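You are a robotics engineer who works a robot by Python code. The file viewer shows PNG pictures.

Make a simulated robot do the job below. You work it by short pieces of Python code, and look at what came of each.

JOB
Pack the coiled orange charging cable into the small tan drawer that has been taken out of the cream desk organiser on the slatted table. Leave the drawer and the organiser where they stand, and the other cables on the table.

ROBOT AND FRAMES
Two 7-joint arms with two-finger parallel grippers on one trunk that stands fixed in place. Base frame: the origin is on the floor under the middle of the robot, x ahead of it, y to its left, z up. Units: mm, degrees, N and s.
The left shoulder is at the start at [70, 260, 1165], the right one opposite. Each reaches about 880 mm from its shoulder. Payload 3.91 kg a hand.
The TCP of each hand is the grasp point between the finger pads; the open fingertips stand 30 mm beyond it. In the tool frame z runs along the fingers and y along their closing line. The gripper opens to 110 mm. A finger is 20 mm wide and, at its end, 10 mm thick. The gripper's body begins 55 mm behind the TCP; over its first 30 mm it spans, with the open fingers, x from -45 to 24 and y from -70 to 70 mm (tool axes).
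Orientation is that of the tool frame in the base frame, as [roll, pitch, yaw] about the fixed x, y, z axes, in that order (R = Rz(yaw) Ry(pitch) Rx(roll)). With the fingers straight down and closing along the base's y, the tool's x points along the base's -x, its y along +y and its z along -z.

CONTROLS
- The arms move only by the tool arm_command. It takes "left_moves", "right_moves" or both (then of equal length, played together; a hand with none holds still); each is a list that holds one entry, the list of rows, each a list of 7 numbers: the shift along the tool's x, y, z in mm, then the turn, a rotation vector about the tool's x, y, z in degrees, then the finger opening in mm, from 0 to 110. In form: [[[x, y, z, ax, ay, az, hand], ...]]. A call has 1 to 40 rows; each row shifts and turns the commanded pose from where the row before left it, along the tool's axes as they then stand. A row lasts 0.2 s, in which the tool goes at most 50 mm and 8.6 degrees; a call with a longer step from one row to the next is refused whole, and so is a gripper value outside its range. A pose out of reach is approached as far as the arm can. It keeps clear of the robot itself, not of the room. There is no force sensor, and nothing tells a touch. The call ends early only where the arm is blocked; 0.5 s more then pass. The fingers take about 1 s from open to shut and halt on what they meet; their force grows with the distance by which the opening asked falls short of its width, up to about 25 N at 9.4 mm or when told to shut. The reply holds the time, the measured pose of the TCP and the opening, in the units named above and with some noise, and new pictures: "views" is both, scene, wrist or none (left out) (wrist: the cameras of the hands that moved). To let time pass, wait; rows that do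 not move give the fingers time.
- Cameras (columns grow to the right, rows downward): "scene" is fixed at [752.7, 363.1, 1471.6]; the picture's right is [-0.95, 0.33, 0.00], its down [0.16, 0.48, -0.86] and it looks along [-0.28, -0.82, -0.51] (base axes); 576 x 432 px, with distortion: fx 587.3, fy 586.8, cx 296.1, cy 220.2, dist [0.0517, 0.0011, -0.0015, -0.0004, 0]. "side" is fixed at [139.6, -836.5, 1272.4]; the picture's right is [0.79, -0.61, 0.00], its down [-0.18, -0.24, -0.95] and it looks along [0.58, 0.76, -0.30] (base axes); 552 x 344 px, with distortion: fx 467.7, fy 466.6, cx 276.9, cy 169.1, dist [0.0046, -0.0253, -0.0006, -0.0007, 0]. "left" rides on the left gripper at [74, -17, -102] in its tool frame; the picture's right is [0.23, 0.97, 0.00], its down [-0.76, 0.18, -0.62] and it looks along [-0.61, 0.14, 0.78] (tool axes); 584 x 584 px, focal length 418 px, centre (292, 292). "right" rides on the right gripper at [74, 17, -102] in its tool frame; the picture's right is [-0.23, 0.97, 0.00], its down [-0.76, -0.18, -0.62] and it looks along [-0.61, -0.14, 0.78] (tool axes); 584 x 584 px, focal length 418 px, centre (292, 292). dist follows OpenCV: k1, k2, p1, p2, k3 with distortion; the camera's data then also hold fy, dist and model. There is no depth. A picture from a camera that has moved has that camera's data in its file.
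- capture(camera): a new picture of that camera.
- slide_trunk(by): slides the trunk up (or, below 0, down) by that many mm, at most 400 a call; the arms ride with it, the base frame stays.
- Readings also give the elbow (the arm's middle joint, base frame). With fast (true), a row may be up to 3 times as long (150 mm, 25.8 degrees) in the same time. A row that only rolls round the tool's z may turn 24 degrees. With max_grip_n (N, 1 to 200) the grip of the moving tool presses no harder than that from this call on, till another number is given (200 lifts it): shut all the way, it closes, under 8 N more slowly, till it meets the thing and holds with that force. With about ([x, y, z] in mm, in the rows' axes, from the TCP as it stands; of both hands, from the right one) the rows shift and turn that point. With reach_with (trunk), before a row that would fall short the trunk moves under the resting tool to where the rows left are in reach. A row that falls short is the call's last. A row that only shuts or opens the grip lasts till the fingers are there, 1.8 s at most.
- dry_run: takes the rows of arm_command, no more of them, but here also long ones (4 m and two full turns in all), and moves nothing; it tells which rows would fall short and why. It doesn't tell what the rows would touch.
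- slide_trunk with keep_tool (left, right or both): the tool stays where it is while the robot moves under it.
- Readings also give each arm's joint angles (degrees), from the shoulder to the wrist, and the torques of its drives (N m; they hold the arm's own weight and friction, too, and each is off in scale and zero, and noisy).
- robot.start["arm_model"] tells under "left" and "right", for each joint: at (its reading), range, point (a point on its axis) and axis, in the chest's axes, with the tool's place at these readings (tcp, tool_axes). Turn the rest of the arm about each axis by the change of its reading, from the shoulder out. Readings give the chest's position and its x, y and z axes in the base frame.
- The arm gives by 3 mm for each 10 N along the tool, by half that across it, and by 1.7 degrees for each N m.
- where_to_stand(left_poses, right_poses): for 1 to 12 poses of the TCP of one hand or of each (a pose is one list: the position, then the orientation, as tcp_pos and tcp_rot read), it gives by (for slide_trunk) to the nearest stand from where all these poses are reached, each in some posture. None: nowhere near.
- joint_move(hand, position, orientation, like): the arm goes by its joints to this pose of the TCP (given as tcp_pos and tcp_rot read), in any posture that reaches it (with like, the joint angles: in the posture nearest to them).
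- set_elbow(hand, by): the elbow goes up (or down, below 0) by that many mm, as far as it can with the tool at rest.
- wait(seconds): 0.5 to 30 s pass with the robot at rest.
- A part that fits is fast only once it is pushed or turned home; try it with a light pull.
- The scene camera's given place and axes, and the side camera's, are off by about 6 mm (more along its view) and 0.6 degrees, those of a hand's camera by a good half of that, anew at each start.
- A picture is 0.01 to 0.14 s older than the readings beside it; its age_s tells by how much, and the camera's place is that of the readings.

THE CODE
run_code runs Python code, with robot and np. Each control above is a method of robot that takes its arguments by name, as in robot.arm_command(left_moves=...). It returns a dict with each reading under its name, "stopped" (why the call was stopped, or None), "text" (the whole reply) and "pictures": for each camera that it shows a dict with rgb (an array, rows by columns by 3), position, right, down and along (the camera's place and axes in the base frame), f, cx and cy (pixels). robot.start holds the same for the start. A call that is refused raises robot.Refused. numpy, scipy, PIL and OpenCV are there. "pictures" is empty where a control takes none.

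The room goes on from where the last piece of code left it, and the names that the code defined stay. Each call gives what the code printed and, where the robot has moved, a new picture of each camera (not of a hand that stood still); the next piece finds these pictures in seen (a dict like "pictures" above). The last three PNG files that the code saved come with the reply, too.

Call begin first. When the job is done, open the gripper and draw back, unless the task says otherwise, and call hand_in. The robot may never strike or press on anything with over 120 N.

Request:
begin()

```text
The code runs in /workdir/runs/start0.
t: 0.0
left_tcp_pos: [526.7, -20.8, 1156.6]
left_tcp_rot: [-180.0, -0.1, -179.9]
left_width: 110.1
left_joint angles: [142.9, -12.5, -135.5, 77.8, -38.8, 61.4, -172.1]
left_joint torques: [13.34, 9.36, 3.83, -6.94, 0.07, 0.01, 0.04]
left_elbow: [307.1, 158.2, 1442.0]
right_tcp_pos: [433.4, -462.0, 1223.7]
right_tcp_rot: [-180.0, 0.1, -180.0]
right_width: 110.2
right_joint angles: [-13.6, 146.7, 16.8, 95.9, -75.1, 53.2, 119.5]
right_joint torques: [11.49, 11.13, 5.08, -6.28, 0.14, -0.16, -0.04]
right_elbow: [173.6, -460.3, 1468.3]
trunk travel left (down, up): [-675.0, 265.0]
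chest position: [0.7, -1.1, 1165.4]
chest axes: [[1.0, -0.0002, -0.0002], [0.0002, 1.0, 0.0002], [0.0002, -0.0002, 1.0]]
at 0 s; pictures: scene, right, left, side
```

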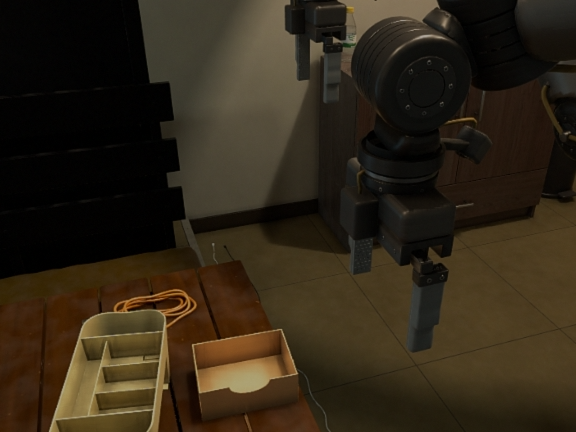

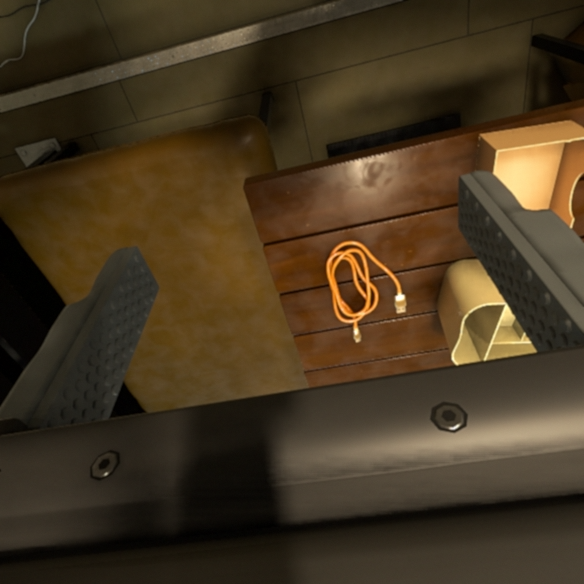

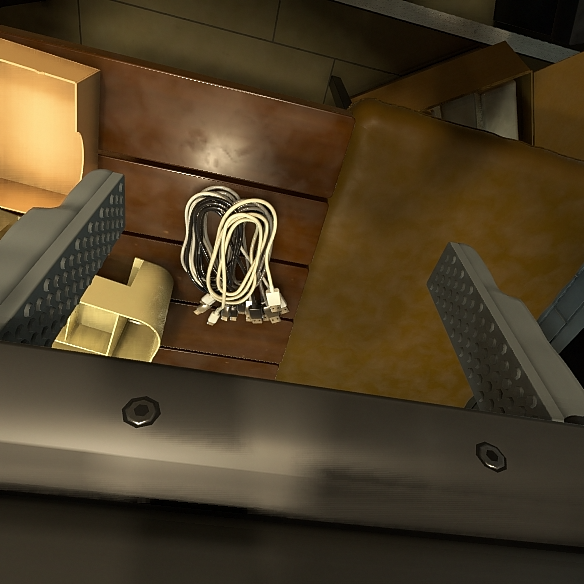

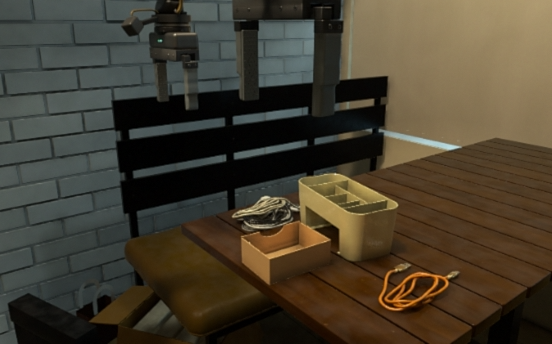

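```python
import numpy as np, cv2
from PIL import Image
from scipy.spatial.transform import Rotation as Rot
S=robot.start
print(S.keys())
P0=S['pictures']
for k,v in P0.items():
    print(k,{a:(b if a!='rgb' else b.shape) for a,b in v.items()})
def up(p,name,box=None,s=3):
    im=Image.fromarray(p['rgb'].astype(np.uint8))
    if box: im=im.crop(box)
    im=im.resize((im.width*s,im.height*s),Image.BICUBIC); im.save(name)
up(P0['scene'],'a.png',(0,230,360,432),3)
up(P0['side'],'b.png',(170,150,500,344),3)
up(P0['right'],'c.png',(230,100,584,400),3)
print(S['arm_model'])
```

```text
dict_keys(['stopped', 'text', 't', 'left_tcp_pos', 'left_tcp_rot', 'left_width', 'left_joint angles', 'left_joint torques', 'left_elbow', 'right_tcp_pos', 'right_tcp_rot', 'right_width', 'right_joint angles', 'right_joint torques', 'right_elbow', 'trunk travel left (down, up)', 'chest position', 'chest axes', 'pictures', 'arm_model'])
scene {'position': array([ 752.7,  363.1, 1471.6]), 'right': array([-0.9456,  0.3253,  0.    ]), 'down': array([ 0.1646,  0.4785, -0.8625]), 'along': array([-0.2806, -0.8156, -0.506 ]), 'f': 587.3, 'cx': 296.1, 'cy': 220.2, 'fy': 586.8, 'dist': array([ 0.0517,  0.0011, -0.0015, -0.0004,  0.    ]), 'model': 'radial', 'age_s': 0.06, 'rgb': (432, 576, 3)}
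right {'position': array([ 360.1, -444.5, 1324.2]), 'right': array([2.275e-01, 9.738e-01, 3.000e-04]), 'down': array([ 0.7622, -0.1782,  0.6223]), 'along': array([ 0.606 , -0.1414, -0.7828]), 'f': 418.3, 'cx': 292.0, 'cy': 292.0, 'age_s': 0.04, 'rgb': (584, 584, 3)}
left {'position': array([ 453.5,  -38.4, 1258.5]), 'right': array([-0.2281,  0.9736, -0.0013]), 'down': array([0.7617, 0.1792, 0.6227]), 'along': array([ 0.6065,  0.1411, -0.7824]), 'f': 418.3, 'cx': 292.0, 'cy': 292.0, 'age_s': 0.044, 'rgb': (584, 584, 3)}
side {'position': array([ 139.6, -836.5, 1272.4]), 'right': array([ 0.7912, -0.6116,  0.    ]), 'down': array([-0.1828, -0.2364, -0.9543]), 'along': array([ 0.5836,  0.755 , -0.2988]), 'f': 467.7, 'cx': 276.9, 'cy': 169.1, 'fy': 466.6, 'dist': array([ 0.0046, -0.0253, -0.0006, -0.0007,  0.    ]), 'model': 'radial', 'age_s': 0.067, 'rgb': (344, 552, 3)}
{'left': {'at': [142.93, -12.45, -135.5, 77.78, -38.77, 61.4, -172.09], 'range': [[-66.0, 170.0], [-23.0, 147.0], [-147.0, 147.0], [2.0, 144.0], [-84.0, 84.0], [-115.0, 115.0], [-172.0, 172.0]], 'point': [[69.8, 188.0, 0.0], [69.8, 260.4, 0.0], [136.6, 235.9, 88.5], [307.3, 157.6, 277.8], [459.4, -10.2, 218.5], [526.8, -19.6, 181.4], [526.8, -19.7, 126.4]], 'axis': [[0.0, -1.0, 0.0002], [-0.798, 0.0001, 0.6027], [-0.5885, 0.2155, -0.7793], [0.652, 0.6964, -0.2998], [-0.474, 0.0658, -0.8781], [0.1378, 0.9905, -0.0002], [-0.0002, 0.0003, 1.0]], 'slides': [False, False, False, False, False, False, False], 'tcp': [526.8, -19.7, -8.6], 'tool_axes': [[-1.0, 0.0001, -0.0002], [0.0001, 1.0, -0.0003], [0.0002, -0.0003, -1.0]]}, 'right': {'at': [-13.58, 146.68, 16.81, 95.93, -75.12, 53.21, 119.51], 'range': [[-66.0, 170.0], [-23.0, 147.0], [-147.0, 147.0], [2.0, 144.0], [-84.0, 84.0], [-115.0, 115.0], [-172.0, 172.0]],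 'point': [[69.8, -187.5, 0.1], [69.8, -259.9, 0.1], [92.1, -322.2, 92.4], [174.0, -460.2, 305.4], [401.9, -407.5, 294.5], [432.4, -461.5, 248.1], [432.4, -461.5, 193.1]], 'axis': [[0.0, -1.0, 0.0002], [-0.9721, 0.0001, 0.2346], [0.196, -0.5492, 0.8124], [-0.1577, 0.8, 0.5789], [0.2949, -0.5213, 0.8008], [0.8703, 0.4925, 0.0001], [0.0, 0.0002, -1.0]], 'slides': [False, False, False, False, False, False, False], 'tcp': [432.4, -461.5, 58.1], 'tool_axes': [[-1.0, 0.0002, 0.0], [0.0002, 1.0, 0.0002], [0.0, 0.0002, -1.0]]}}
at 0 s; pictures: a.png, b.png, c.png
```

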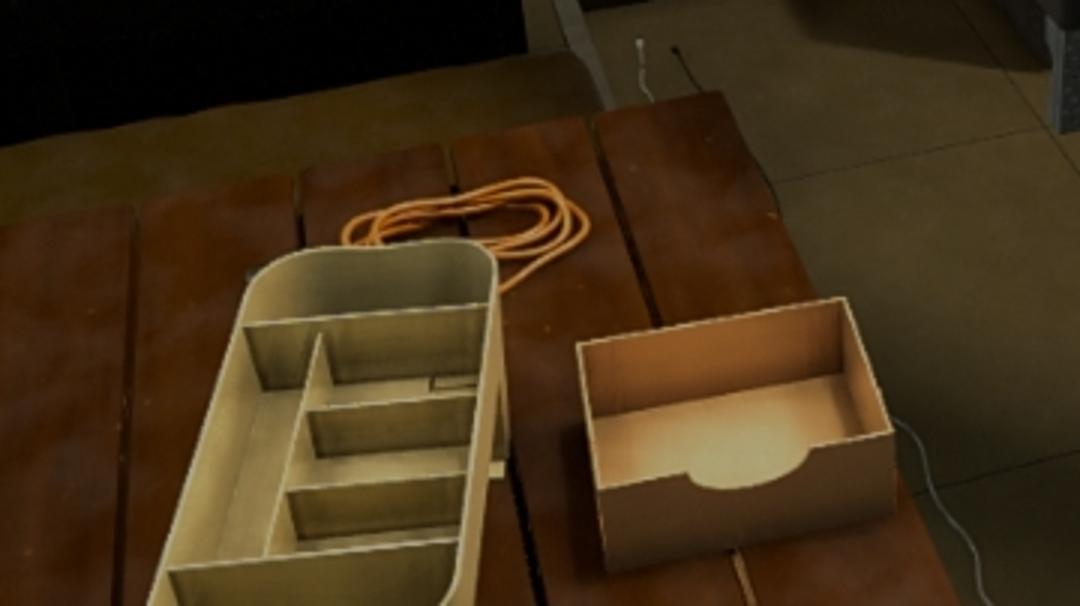

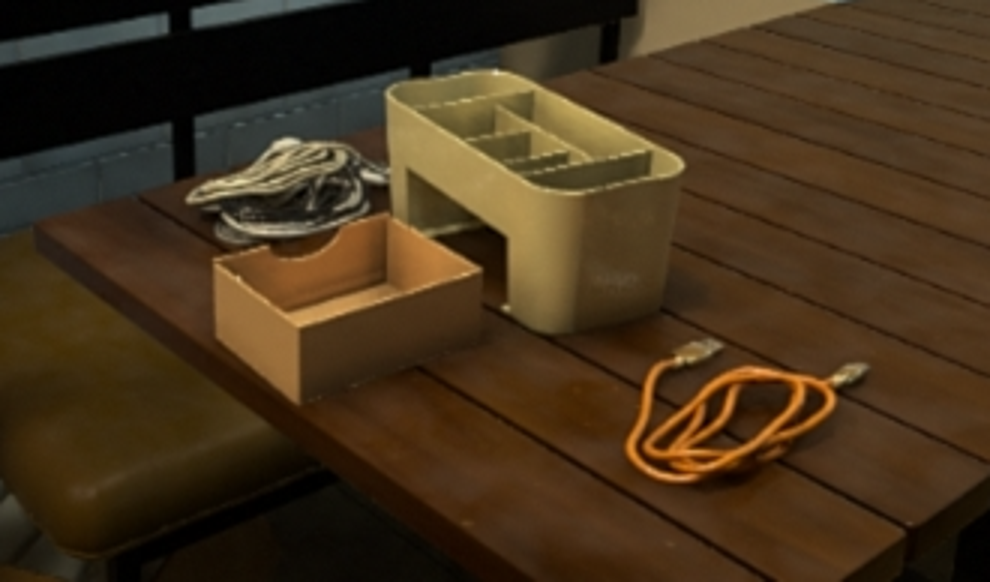

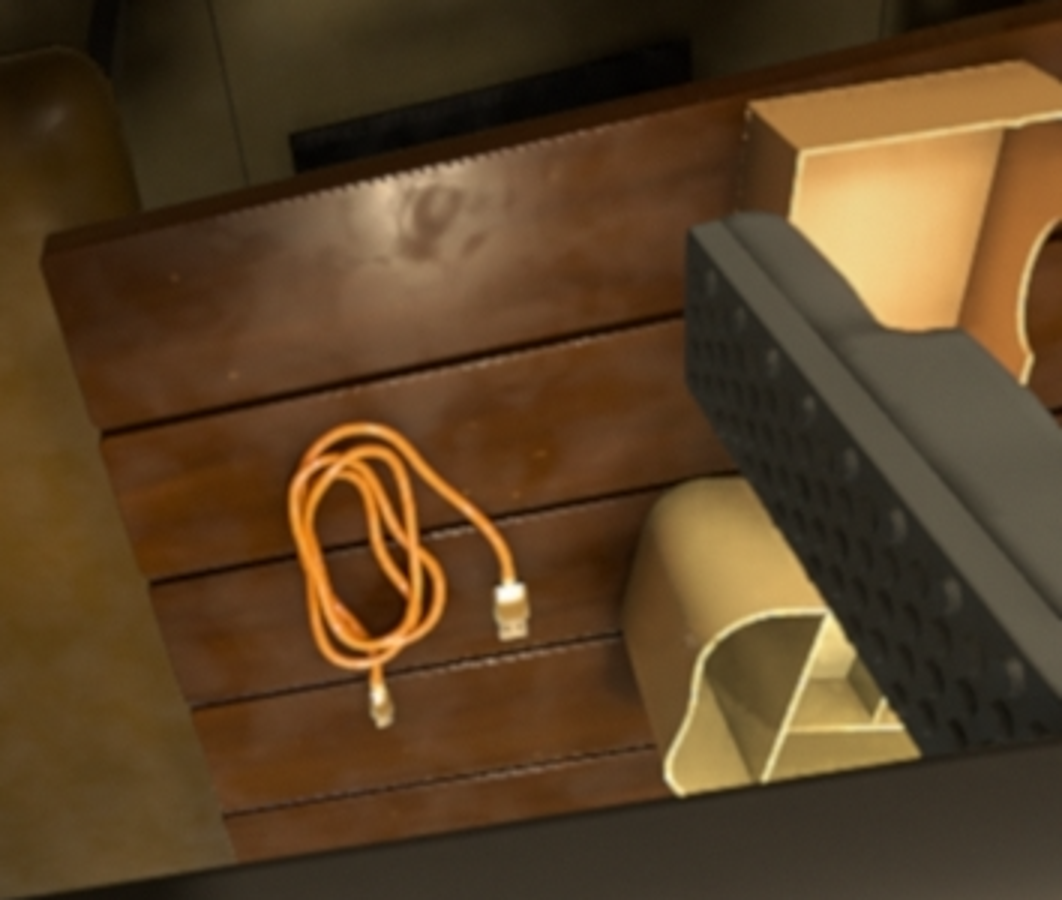

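```python
def ray(p,uv):
    K=np.array([[p['f'],0,p['cx']],[0,p.get('fy',p['f']),p['cy']],[0,0,1]])
    d=p.get('dist',None)
    if d is not None:
        x,y=cv2.undistortPoints(np.array([[uv]],float),K,np.array(d))[0,0]
    else:
        x,y=(uv[0]-p['cx'])/p['f'],(uv[1]-p['cy'])/p['f']
    v=p['right']*x+p['down']*y+p['along']; return np.array(p['position']),v/np.linalg.norm(v)
def tri(obs):
    A=np.zeros((3,3));b=np.zeros(3);R=[]
    for p,uv in obs:
        o,v=ray(p,uv);M=np.eye(3)-np.outer(v,v);A+=M;b+=M@o;R.append((o,M))
    x=np.linalg.solve(A,b);return x.round(1),[round(np.linalg.norm(M@(x-o)),1) for o,M in R]
def onz(p,uv,z):
    o,v=ray(p,uv);return (o+v*(z-o[2])/v[2]).round(1)
def proj(p,X):
    X=np.atleast_2d(np.array(X,float))-p['position']
    c=np.stack([X@p['right'],X@p['down'],X@p['along']],1)
    K=np.array([[p['f'],0,p['cx']],[0,p.get('fy',p['f']),p['cy']],[0,0,1]])
    d=np.array(p.get('dist',np.zeros(5)),float)
    return cv2.projectPoints(c,np.zeros(3),np.zeros(3),K,d)[0][:,0]
sc=lambda u,v:(P0['scene'],(u/3,230+v/3))
sd=lambda u,v:(P0['side'],(170+u/3,150+v/3))
rt=lambda u,v:(P0['right'],(230+u/3,100+v/3))
print('small plug',tri([rt(382,722),sd(865,367)]))
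print('usb',tri([rt(512,636),sd(718,345)]))
print('table corner',tri([rt(45,258),sc(720,92)]))
print('drawer top -x -y',tri([rt(800,155),sc(845,299),sd(298,326)]))
print('drawer top +x -y',tri([sc(578,344),sd(481,269)]))
print('drawer top -x +y',tri([sc(892,430),sd(215,260),(P0['left'],(77,83))]))
print('drawer top +x +y',tri([sc(598,490),sd(388,213)]))
print('drawer bot -x -y',tri([rt(750,105),sd(301,403)]))
print('drawer bot -x +y',tri([sc(895,513),sd(217,340),(P0['left'],(100,70))]))
```

```text
small plug (array([ 846.7, -450.7,  849.3]), [np.float64(1.2), np.float64(1.2)])
usb (array([ 802.7, -378.8,  847.5]), [np.float64(1.3), np.float64(1.3)])
table corner (array([ 555.5, -548.1,  841.1]), [np.float64(3.7), np.float64(3.7)])
drawer top -x -y (array([ 558.3, -273.2,  895.2]), [np.float64(1.5), np.float64(2.1), np.float64(0.6)])
drawer top +x -y (array([ 687.1, -284.3,  895.3]), [np.float64(1.7), np.float64(1.7)])
drawer top -x +y (array([ 564.8, -182.5,  898.9]), [np.float64(3.3), np.float64(0.9), np.float64(3.6)])
drawer top +x +y (array([ 695.1, -188.8,  897.2]), [np.float64(1.1), np.float64(1.1)])
drawer bot -x -y (array([ 559.4, -274. ,  846.2]), [np.float64(0.7), np.float64(0.7)])
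drawer bot -x +y (array([ 564.3, -183.4,  845.5]), [np.float64(3.9), np.float64(0.8), np.float64(4.5)])
at 0 s; pictures: none, as the robot has not moved
```

```python
for n,uv in dict(near=(365,425),far=(360,668),left=(293,500),left2=(315,630),right=(443,590),usb0=(510,582),usb1=(512,636),sp0=(378,685),sp1=(382,724),mid=(480,520)).items():
    print(n,onz(*rt(*uv),850))
def ortho(p,z,name,xr=(520,900),yr=(-580,-140),s=2.5,grid=True):
    # image: up = +x, left = +y
    xs=np.arange(xr[1],xr[0],-1/s); ys=np.arange(yr[1],yr[0],-1/s)
    X,Y=np.meshgrid(xs,ys,indexing='ij')
    uv=proj(p,np.stack([X.ravel(),Y.ravel(),np.full(X.size,z)],1)).reshape(*X.shape,2).astype(np.float32)
    im=cv2.remap(np.ascontiguousarray(p['rgb']).astype(np.uint8),uv[...,0],uv[...,1],cv2.INTER_CUBIC)
    if grid:
        ov=im.copy()
        for x in range(int(np.ceil(xr[0]/20)*20),xr[1],20):
            r=int((xr[1]-x)*s); cv2.line(ov,(0,r),(im.shape[1],r),(0,255,255),1); cv2.putText(im,str(x),(2,r-2),0,0.4,(255,255,255),1);cv2.putText(ov,str(x),(2,r-2),0,0.4,(255,255,255),1)
        for y in range(int(np.ceil(yr[0]/20)*20),yr[1],20):
            c=int((yr[1]-y)*s); cv2.line(ov,(c,0),(c,im.shape[0]),(0,255,255),1); cv2.putText(im,str(y),(c+2,12),0,0.4,(255,255,255),1);cv2.putText(ov,str(y),(c+2,12),0,0.4,(255,255,255),1)
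        im=cv2.addWeighted(im,0.8,ov,0.2,0)
    if name: Image.fromarray(im).save(name)
    return im
ortho(P0['right'],850,'a.png')
def Rtool(yaw=0,tilt=0,tdir=0):
    # fingers down, closing along base y rotated by yaw; fingers leaned by tilt toward the heading tdir
    R=Rot.from_euler('z',yaw,degrees=True)*Rot.from_matrix(np.diag([-1,1,-1.]))
    ax=np.array([np.sin(np.radians(tdir)),-np.cos(np.radians(tdir)),0])
    return Rot.from_rotvec(ax*np.radians(tilt))*R
def eul(R): return R.as_euler('xyz',degrees=True).round(2).tolist()
print(Rtool(0,20,0).as_matrix().round(2))
for t in (0,10,20,30):
    for x in (720,760,790):
        r=robot.where_to_stand(right_poses=[[x,-455,873]+eul(Rtool(0,t,0))])
        print(t,x,r['text'])
```

```text
near [ 662.4 -434.   850. ]
far [ 806.2 -457.   850. ]
left [ 694.9 -472.   850. ]
left2 [ 775.5 -475.2  850. ]
right [ 764.2 -410.2  850. ]
usb0 [ 766.6 -378.1  850. ]
usb1 [ 801.9 -379.6  850. ]
sp0 [ 820.2 -449.6  850. ]
sp1 [ 849.  -451.4  850. ]
mid [ 725.9 -389.1  850. ]
[[-0.94  0.    0.34]
 [ 0.    1.    0.  ]
 [-0.34  0.   -0.94]]
0 720 by: None
0 760 by: None
0 790 by: None
10 720 by: -100.0
10 760 by: None
10 790 by: None
20 720 by: -100.0
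20 760 by: -100.0
20 790 by: None
30 720 by: -100.0
30 760 by: -100.0
30 790 by: -100.0
at 0 s; pictures: scene, side, a.png
```

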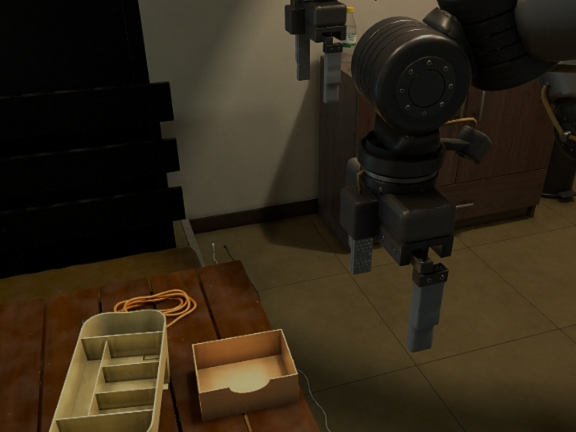

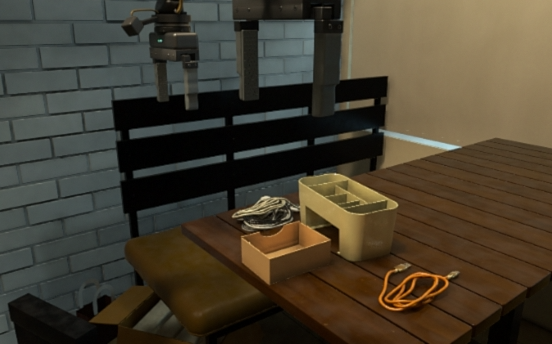

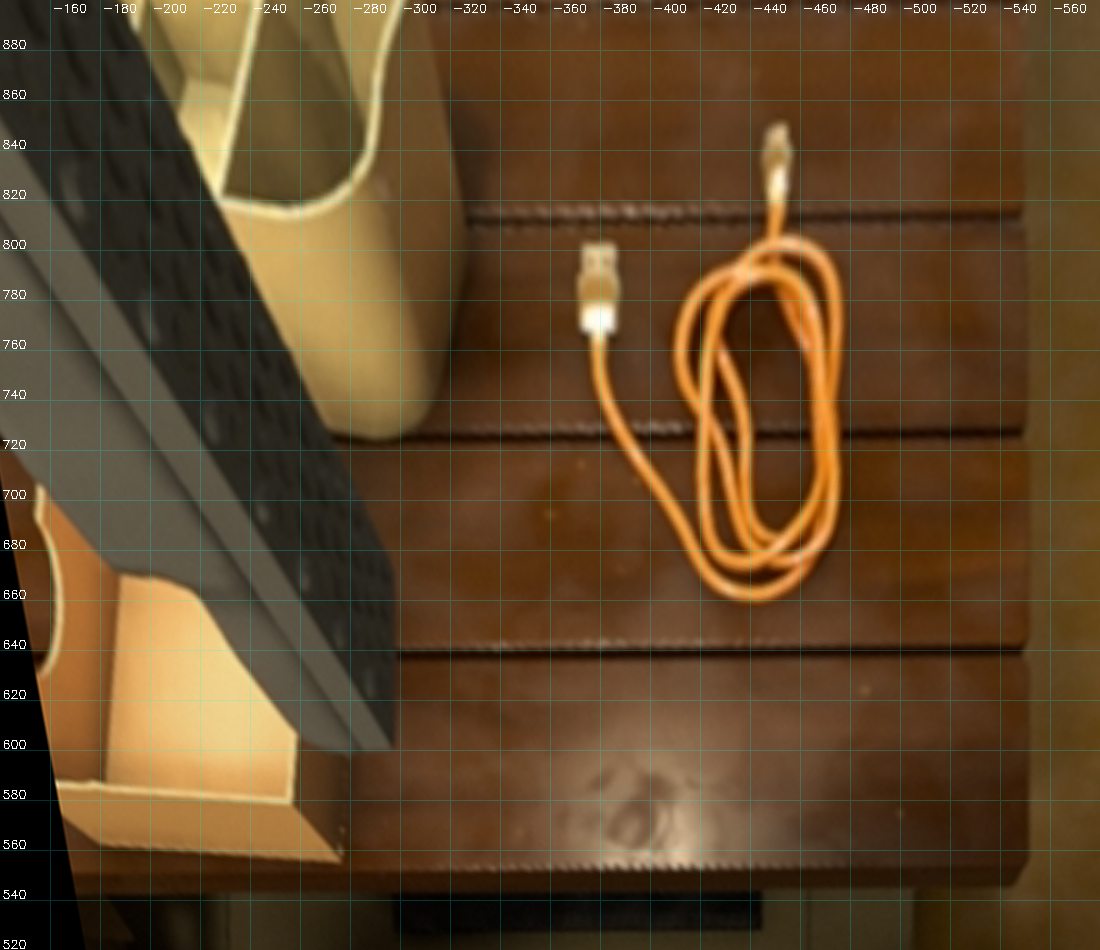

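```python
ST={'last':S}
def upd(r):
    if 'right_tcp_pos' in r or 'left_tcp_pos' in r:
        d=dict(ST['last']); d.update({k:v for k,v in r.items() if k!='pictures'}); ST['last']=d
    return r
def pose(h):
    r=ST['last']; return np.array(r[h+'_tcp_pos'],float),Rot.from_euler('xyz',r[h+'_tcp_rot'],degrees=True)
GR={'left':110,'right':110}
def mkrows(h,wps,step=30,astep=7,start=None):
    p,R=start or pose(h); rows=[]; g=GR[h]
    for w in wps:
        q=np.array(w[0],float) if w[0] is not None else p; Q=w[1] if w[1] is not None else R
        g1=w[2] if len(w)>2 and w[2] is not None else g
        rv=(R.inv()*Q).as_rotvec(degrees=True)
        n=max(1,int(np.ceil(np.linalg.norm(q-p)/step)),int(np.ceil(np.linalg.norm(rv)/astep)))
        dp=(q-p)/n
        for i in range(n):
            rows.append(list(R.inv().apply(dp))+list(rv/n)+[g+(g1-g)*(i+1)/n]); R=R*Rot.from_rotvec(rv/n,degrees=True)
        p=q; g=g1
    return [[float(x) for x in r] for r in rows],g
def show(r,h):
    print(h,'t',r.get('t'),'stop',r['stopped'],r[h+'_tcp_pos'],r[h+'_tcp_rot'],'w',r[h+'_width'],'J',r[h+'_joint angles'],'elb',r[h+'_elbow'])
def go(h,wps,step=30,astep=7,views='none',**kw):
    rows,g=mkrows(h,wps,step,astep)
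    for i in range(0,len(rows),40):
        r=upd(robot.arm_command(**{h+'_moves':[rows[i:i+40]]},views=views,**kw))
        if r['stopped']: print(r['text']); break
    GR[h]=g; show(r,h); return r
def dry(h,wps,step=45,astep=8):
    rows,g=mkrows(h,wps,step,astep)
    r=robot.dry_run(**{h+'_moves':[rows]}); print(len(rows),r['text']); return r
def cap(c): return robot.capture(camera=c)['pictures'][c]
r=upd(robot.slide_trunk(by=-100)); print(r['text'])
dry('right',[([480,-462,1124],Rtool(90)),([520,-462,1100],Rtool(179)),([700,-445,1000],Rtool(180,25,0))])
```

```text
t: 1.8
left_tcp_pos: [526.1, -19.4, 1057.2]
left_tcp_rot: [-180.0, 0.0, -179.9]
left_width: 110.1
left_joint angles: [143.0, -12.4, -135.4, 77.8, -38.9, 61.4, -172.1]
left_joint torques: [12.59, 9.76, 3.53, -6.86, 0.13, -0.13, 0.19]
left_elbow: [307.7, 157.1, 1341.4]
right_tcp_pos: [432.0, -460.4, 1123.2]
right_tcp_rot: [-180.0, 0.1, -180.0]
right_width: 110.2
right_joint angles: [-13.5, 146.7, 16.8, 95.9, -75.2, 53.3, 119.5]
right_joint torques: [10.74, 10.18, 5.54, -5.54, 0.26, -0.22, -0.01]
right_elbow: [175.1, -457.8, 1370.1]
trunk travel left (down, up): [-575.0, 365.0]
chest position: [-0.0, 0.5, 1064.7]
chest axes: [[1.0, 0.0, 0.0003], [0.0, 1.0, -0.0001], [-0.0003, 0.0001, 1.0]]
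29 right hand would fall short: row 12 (row 12: joint 2, 5 at its end (1 is at the shoulder); short by 6.0 mm and 8.0 degrees; another posture of the arm reaches the last pose; with reach_with the robot looks for a place from which the rows are in reach)
at 2 s; pictures: scene, right, left, side
```

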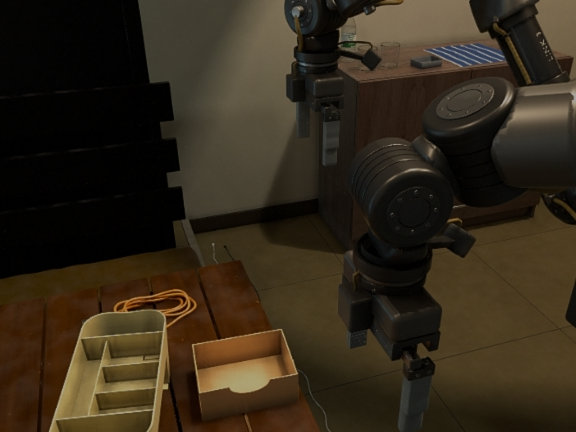

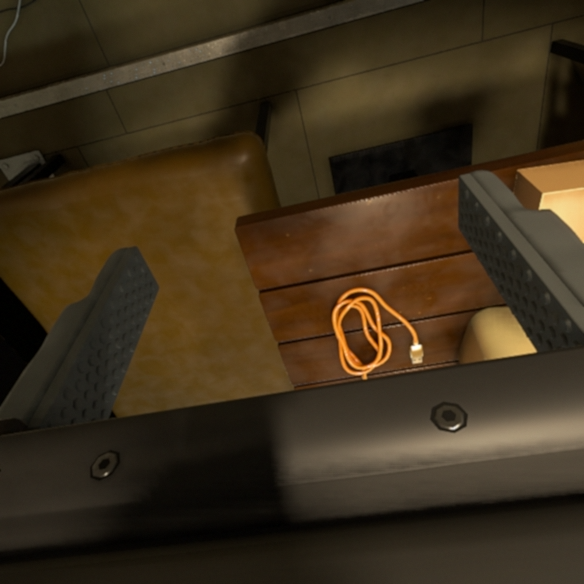

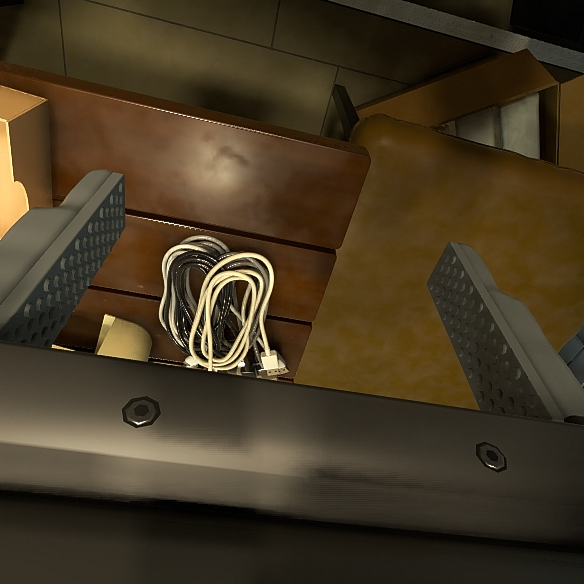

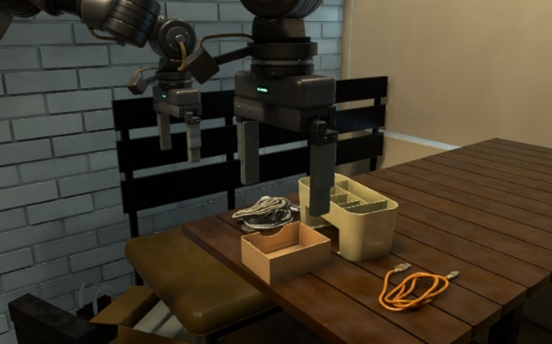

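```python
from scipy.optimize import least_squares
AM=S['arm_model']
def fk(h,q,chz=None,pts=False):
    m=AM[h]; R=np.eye(3); t=np.zeros(3); P=[]
    for i in range(7):
        a=np.array(m['axis'][i]);a=a/np.linalg.norm(a);p=np.array(m['point'][i])
        P.append(R@p+t)
        Ri=Rot.from_rotvec(a*np.radians(q[i]-m['at'][i])).as_matrix()
        t=t+R@(p-Ri@p); R=R@Ri
    c=np.array([0,0,chz if chz is not None else ST['last']['chest position'][2]])
    T=R@np.array(m['tcp'])+t+c; Q=R@np.array(m['tool_axes']).T
    return (T,Q,np.array(P)+c) if pts else (T,Q)
def ik(h,p,R,q0,chz=None,wreg=0.02,marg=3):
    rg=np.array(AM[h]['range']); lo,hi=rg[:,0]+marg,rg[:,1]-marg
    def f(q):
        T,Q=fk(h,q,chz)
        return np.r_[T-p,3*(Rot.from_matrix(Q)*R.inv()).as_rotvec(degrees=True),wreg*(q-q0)]
    s=least_squares(f,np.clip(q0,lo+.1,hi-.1),bounds=(lo,hi),max_nfev=60)
    return s.x,np.linalg.norm(s.fun[:6])
rng=np.random.default_rng(0)
def sols(h,p,R,n=14,chz=None):
    rg=np.array(AM[h]['range']); out=[]
    for i in range(n):
        q,e=ik(h,np.array(p,float),R,rng.uniform(rg[:,0],rg[:,1])*0.8,chz)
        if e<1: out.append((q.round(0),fk(h,q,chz,True)[2][3].round(0)))
    for o in sorted(out,key=lambda o:o[0][0]): print('  ',o[0],'elbow',o[1])
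q=np.array(ST['last']['right_joint angles'])
print(fk('right',q))
for p,R in [([700,-445,1000],Rtool(180,25,0)),([735,-445,872],Rtool(180,20,0)),([680,-445,872],Rtool(180,5,0)),([625,-230,880],Rtool(180,0,0))]:
    q1,e=ik('right',np.array(p,float),R,np.r_[q[:6],-60]); print(p,q1.round(0),round(e,1),fk('right',q1,None,True)[2][3].round(0))
    sols('right',p,R,10)
```

```text
(array([ 432.036004  , -461.42910215, 1123.45476909]), array([[-9.99998861e-01,  1.50624859e-03,  2.19733276e-04],
       [ 1.50643837e-03,  9.99998530e-01,  8.66086268e-04],
       [-2.18468403e-04,  8.66416296e-04, -9.99999621e-01]]))
[700, -445, 1000] [-56. 144.  49.  64. -61.  22. -59.] 0.1 [ 346. -463. 1228.]
   [-56. 144.  49.  64. -61.  22. -59.] elbow [ 346. -463. 1228.]
   [111.  39. -97.  55. -81.   3. -74.] elbow [ 363. -473. 1176.]
   [111.  39. -97.  55. -81.   3. -74.] elbow [ 363. -473. 1176.]
   [111.  39. -97.  55. -81.   3. -74.] elbow [ 363. -473. 1176.]
[735, -445, 872] [-63. 144.  34.  69. -35.  19. -48.] 29.7 [ 363. -468. 1186.]
   [  66.   13.    0.   51.   48. -102.  123.] elbow [ 419. -343.  942.]
   [  71.   19.   19.   38.  -70.  -94. -137.] elbow [ 414. -394.  979.]
   [  79.   26.   -7.   26.  -79.  -71. -120.] elbow [ 412. -420. 1030.]
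   [ 84.   6.  31.  24.  80. -65.  81.] elbow [ 445. -317. 1052.]
   [ 92.   7.  67.  22.  81. -29.  67.] elbow [ 442. -331. 1089.]
   [ 100.   31. -108.   39.  -69.   12.  -78.] elbow [ 407. -427. 1116.]
   [ 103.   31. -118.   43.  -63.   18.  -71.] elbow [ 404. -429. 1129.]
   [ 106.   30. -128.   47.  -57.   23.  -65.] elbow [ 401. -429. 1141.]
[680, -445, 872] [-63. 144.  40.  68. -52.  27. -54.] 29.5 [ 364. -466. 1188.]
   [ 104.   25. -125.   35.  -78.   30.  -79.] elbow [ 416. -399. 1133.]
   [ 105.   26. -129.   38.  -75.   32.  -76.] elbow [ 414. -402. 1139.]
   [113.   9. 144.  54.  48.  45.  17.] elbow [ 422. -337. 1184.]
[625, -230, 880] [-63. 144.  58.  97. -55.  16. -27.] 63.8 [ 364. -461. 1196.]
   [ 108.   19. -112.   70.  -81.   21.  -41.] elbow [ 423. -358. 1165.]
   [ 108.   19. -112.   70.  -81.   21.  -41.] elbow [ 423. -358. 1165.]
   [ 108.   19. -112.   70.  -81.   21.  -41.] elbow [ 423. -358. 1165.]
   [119. -20. 140.  77.  57.  35.  35.] elbow [ 398. -149. 1220.]
   [ 121.   12. -144.   79.  -48.   38.  -24.] elbow [ 404. -323. 1235.]
at 2 s; pictures: none, as the robot has not moved
```

```python
q1,e=ik('right',np.array([600,-445,1130.]),Rtool(180,25,0),np.array([120,25,-125,70,-55,25,-60.]),marg=10);print(q1.round(0),e,fk('right',q1,None,True)[2].round(0))
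q0=np.array(ST['last']['right_joint angles'])
for s in np.linspace(0,1,9):
    T,Q,P=fk('right',q0+(q1-q0)*s,None,True); print(T.round(0),P[3].round(0),P[5].round(0))
```

```text
[ 146.   40. -132.   78.  -74.   27.  -57.] 0.003907321000088645 [[  70. -188. 1065.]
 [  70. -260. 1065.]
 [ 118. -334. 1136.]
 [ 257. -488. 1304.]
 [ 473. -416. 1357.]
 [ 520. -445. 1302.]
 [ 543. -445. 1252.]]
[ 432. -461. 1123.] [ 174. -460. 1370.] [ 432. -462. 1313.]
[ 366. -578. 1120.] [  72. -535. 1326.] [ 327. -603. 1304.]
[ 326. -638. 1052.] [  16. -593. 1240.] [ 260. -694. 1221.]
[ 344. -637.  966.] [  21. -628. 1145.] [ 266. -724. 1115.]
[ 406. -587.  907.] [  79. -639. 1079.] [ 335. -699. 1042.]
[ 482. -516.  898.] [ 164. -628. 1066.] [ 427. -638. 1033.]
[ 546. -455.  935.] [ 240. -596. 1111.] [ 502. -562. 1085.]
[ 589. -429. 1010.] [ 277. -548. 1199.] [ 536. -493. 1181.]
[ 600. -445. 1130.] [ 257. -488. 1304.] [ 520. -445. 1302.]
at 2 s; pictures: none, as the robot has not moved
```

```python
try:
    r=upd(robot.joint_move(hand='right',position=[600,-445,1130],orientation=eul(Rtool(180,25,0)),like=[146,40,-132,78,-74,27,-57]));print(r['text'])
except robot.Refused as e: print('refused',e)
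```

```text
t: 7.9
left_tcp_pos: [528.3, -21.2, 1056.8]
left_tcp_rot: [-180.0, -0.1, -179.9]
left_width: 110.1
left_joint angles: [142.9, -12.4, -135.4, 77.8, -38.9, 61.4, -172.2]
left_joint torques: [13.1, 9.7, 3.35, -7.13, 0.0, -0.03, 0.12]
left_elbow: [307.0, 157.7, 1341.8]
right_tcp_pos: [598.9, -445.3, 1130.8]
right_tcp_rot: [-179.8, -25.2, 0.1]
right_width: 110.2
right_joint angles: [145.0, 41.2, -130.2, 77.7, -75.6, 25.7, -58.0]
right_joint torques: [16.26, -9.67, 6.94, -4.6, 0.91, -0.49, -0.03]
right_elbow: [259.4, -490.8, 1297.1]
trunk travel left (down, up): [-575.0, 365.0]
chest position: [0.3, 0.2, 1064.5]
chest axes: [[1.0, 0.0, -0.0001], [0.0, 1.0, 0.0003], [0.0001, -0.0003, 1.0]]
at 8 s; pictures: scene, right, side
```

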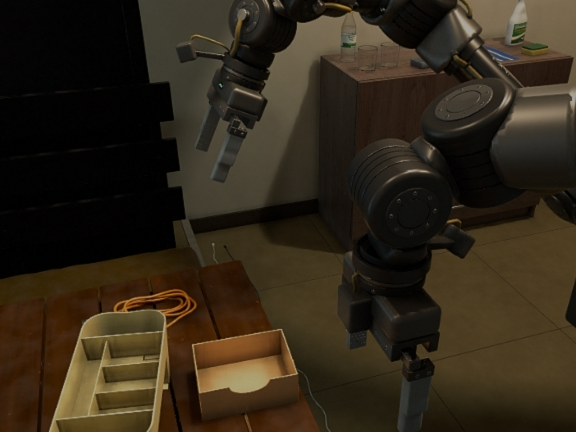

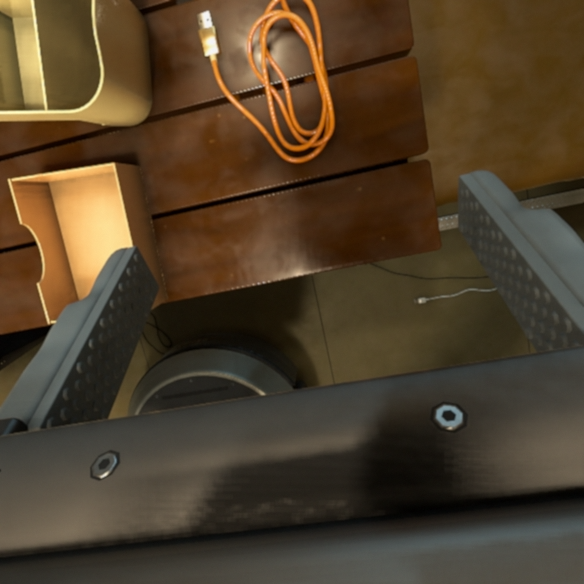

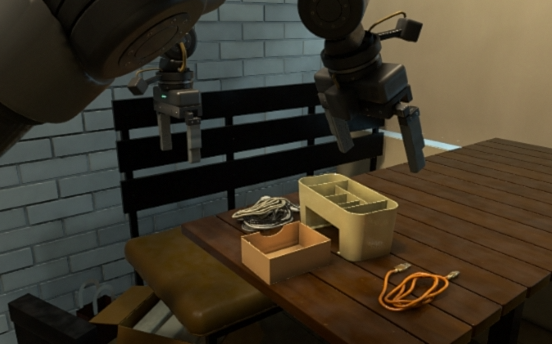

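```python
V={}
V['r1']=seen['right']
w=[([730,-445,960],Rtool(180,30,0))]
dry('right',w)
r=go('right',w); V['r2']=cap('right'); up(V['r2'],'a.png',(100,0,484,400),3)
```

```text
5 every row is in reach
right t 10.1 stop None [729.7, -446.2, 957.5] [179.9, -29.7, 0.2] w 110.2 J [116.3, 37.5, -124.6, 61.6, -55.8, 14.0, -60.8] elb [359.3, -470.7, 1189.0]
at 10 s; pictures: scene, right, side, a.png
```

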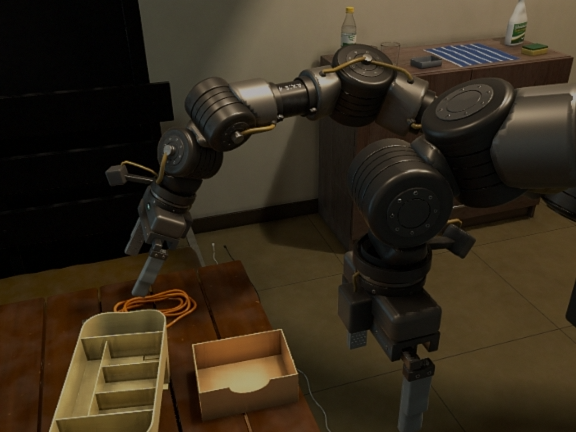

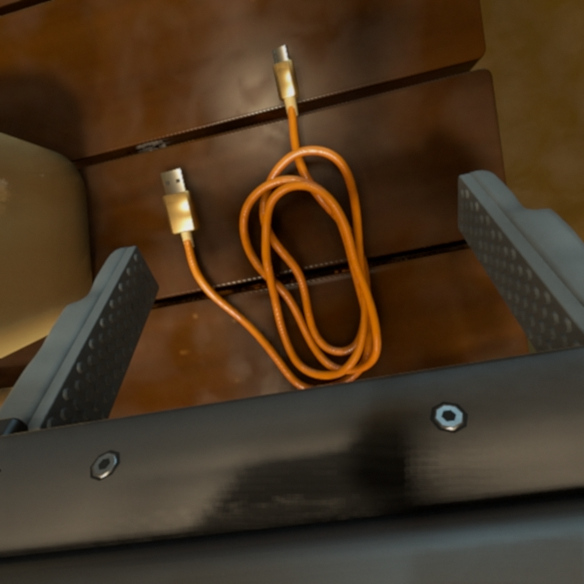

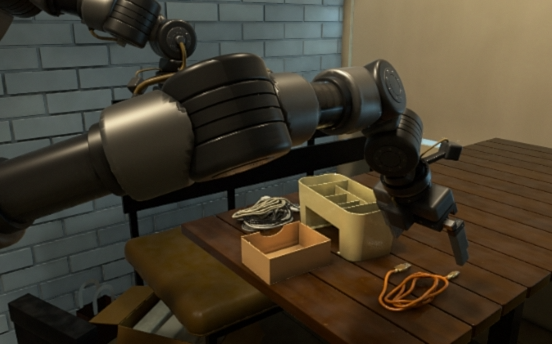

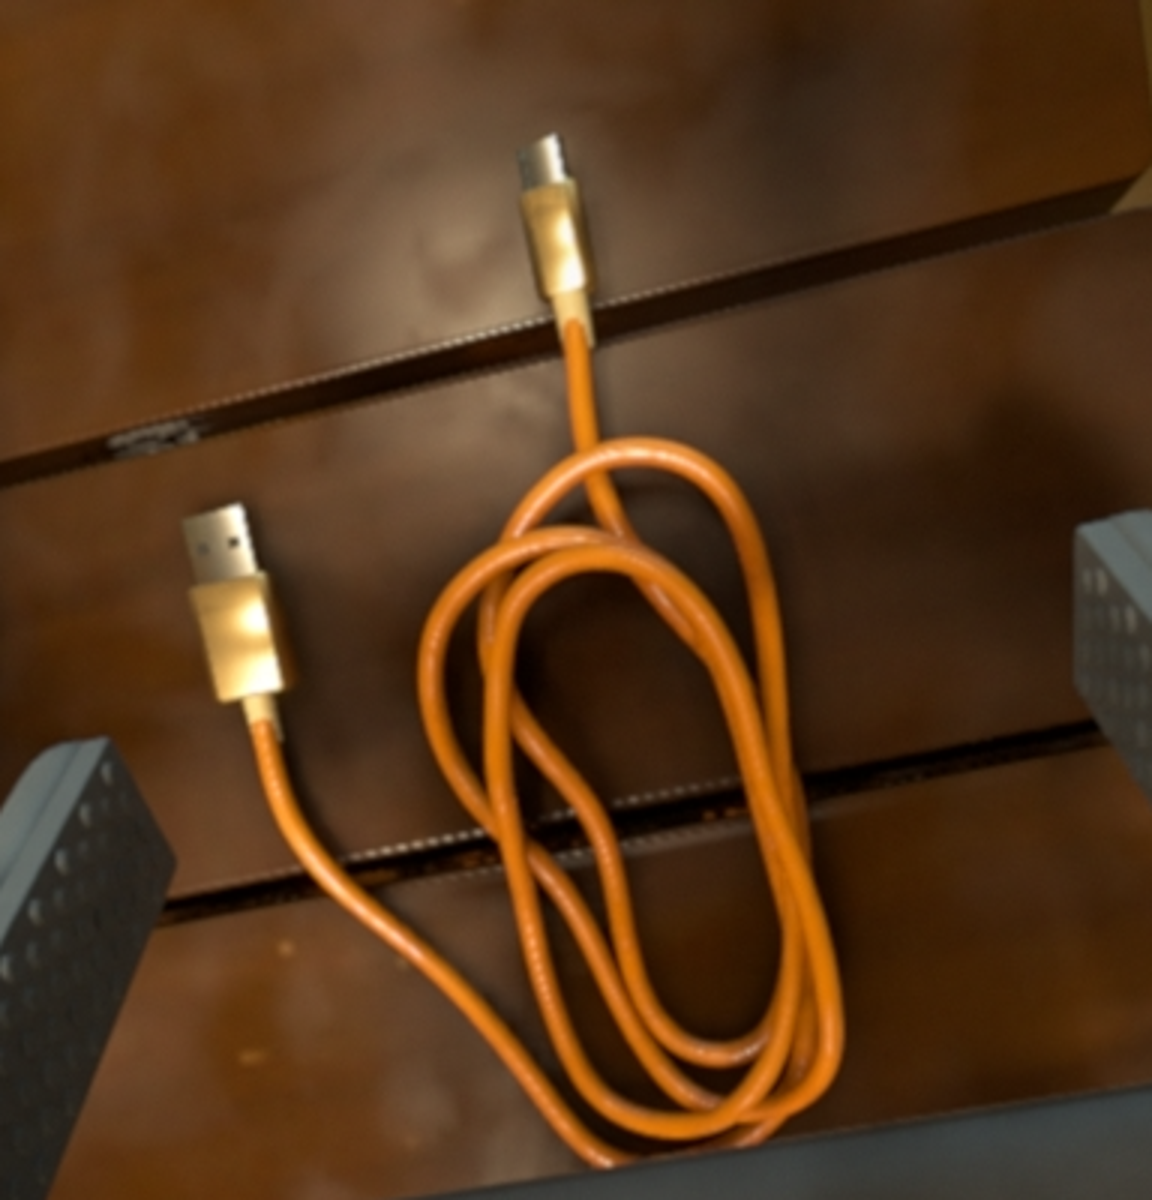

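```python
r=go('right',[([680,-425,950],Rtool(180,30,0))]); V['r3']=cap('right'); up(V['r3'],'a.png',(100,0,484,400),3)
ortho(V['r3'],847,'b.png',(630,870),(-540,-340),4)
ortho(V['r2'],847,'c.png',(630,870),(-540,-340),4)
```

```text
right t 11.0 stop None [680.0, -424.7, 950.5] [179.8, -30.2, -0.2] w 110.2 J [119.6, 45.1, -121.4, 81.8, -58.7, 3.5, -51.8] elb [326.1, -509.4, 1194.7]
at 11 s; pictures: scene, right, side, a.png, b.png, c.png
```

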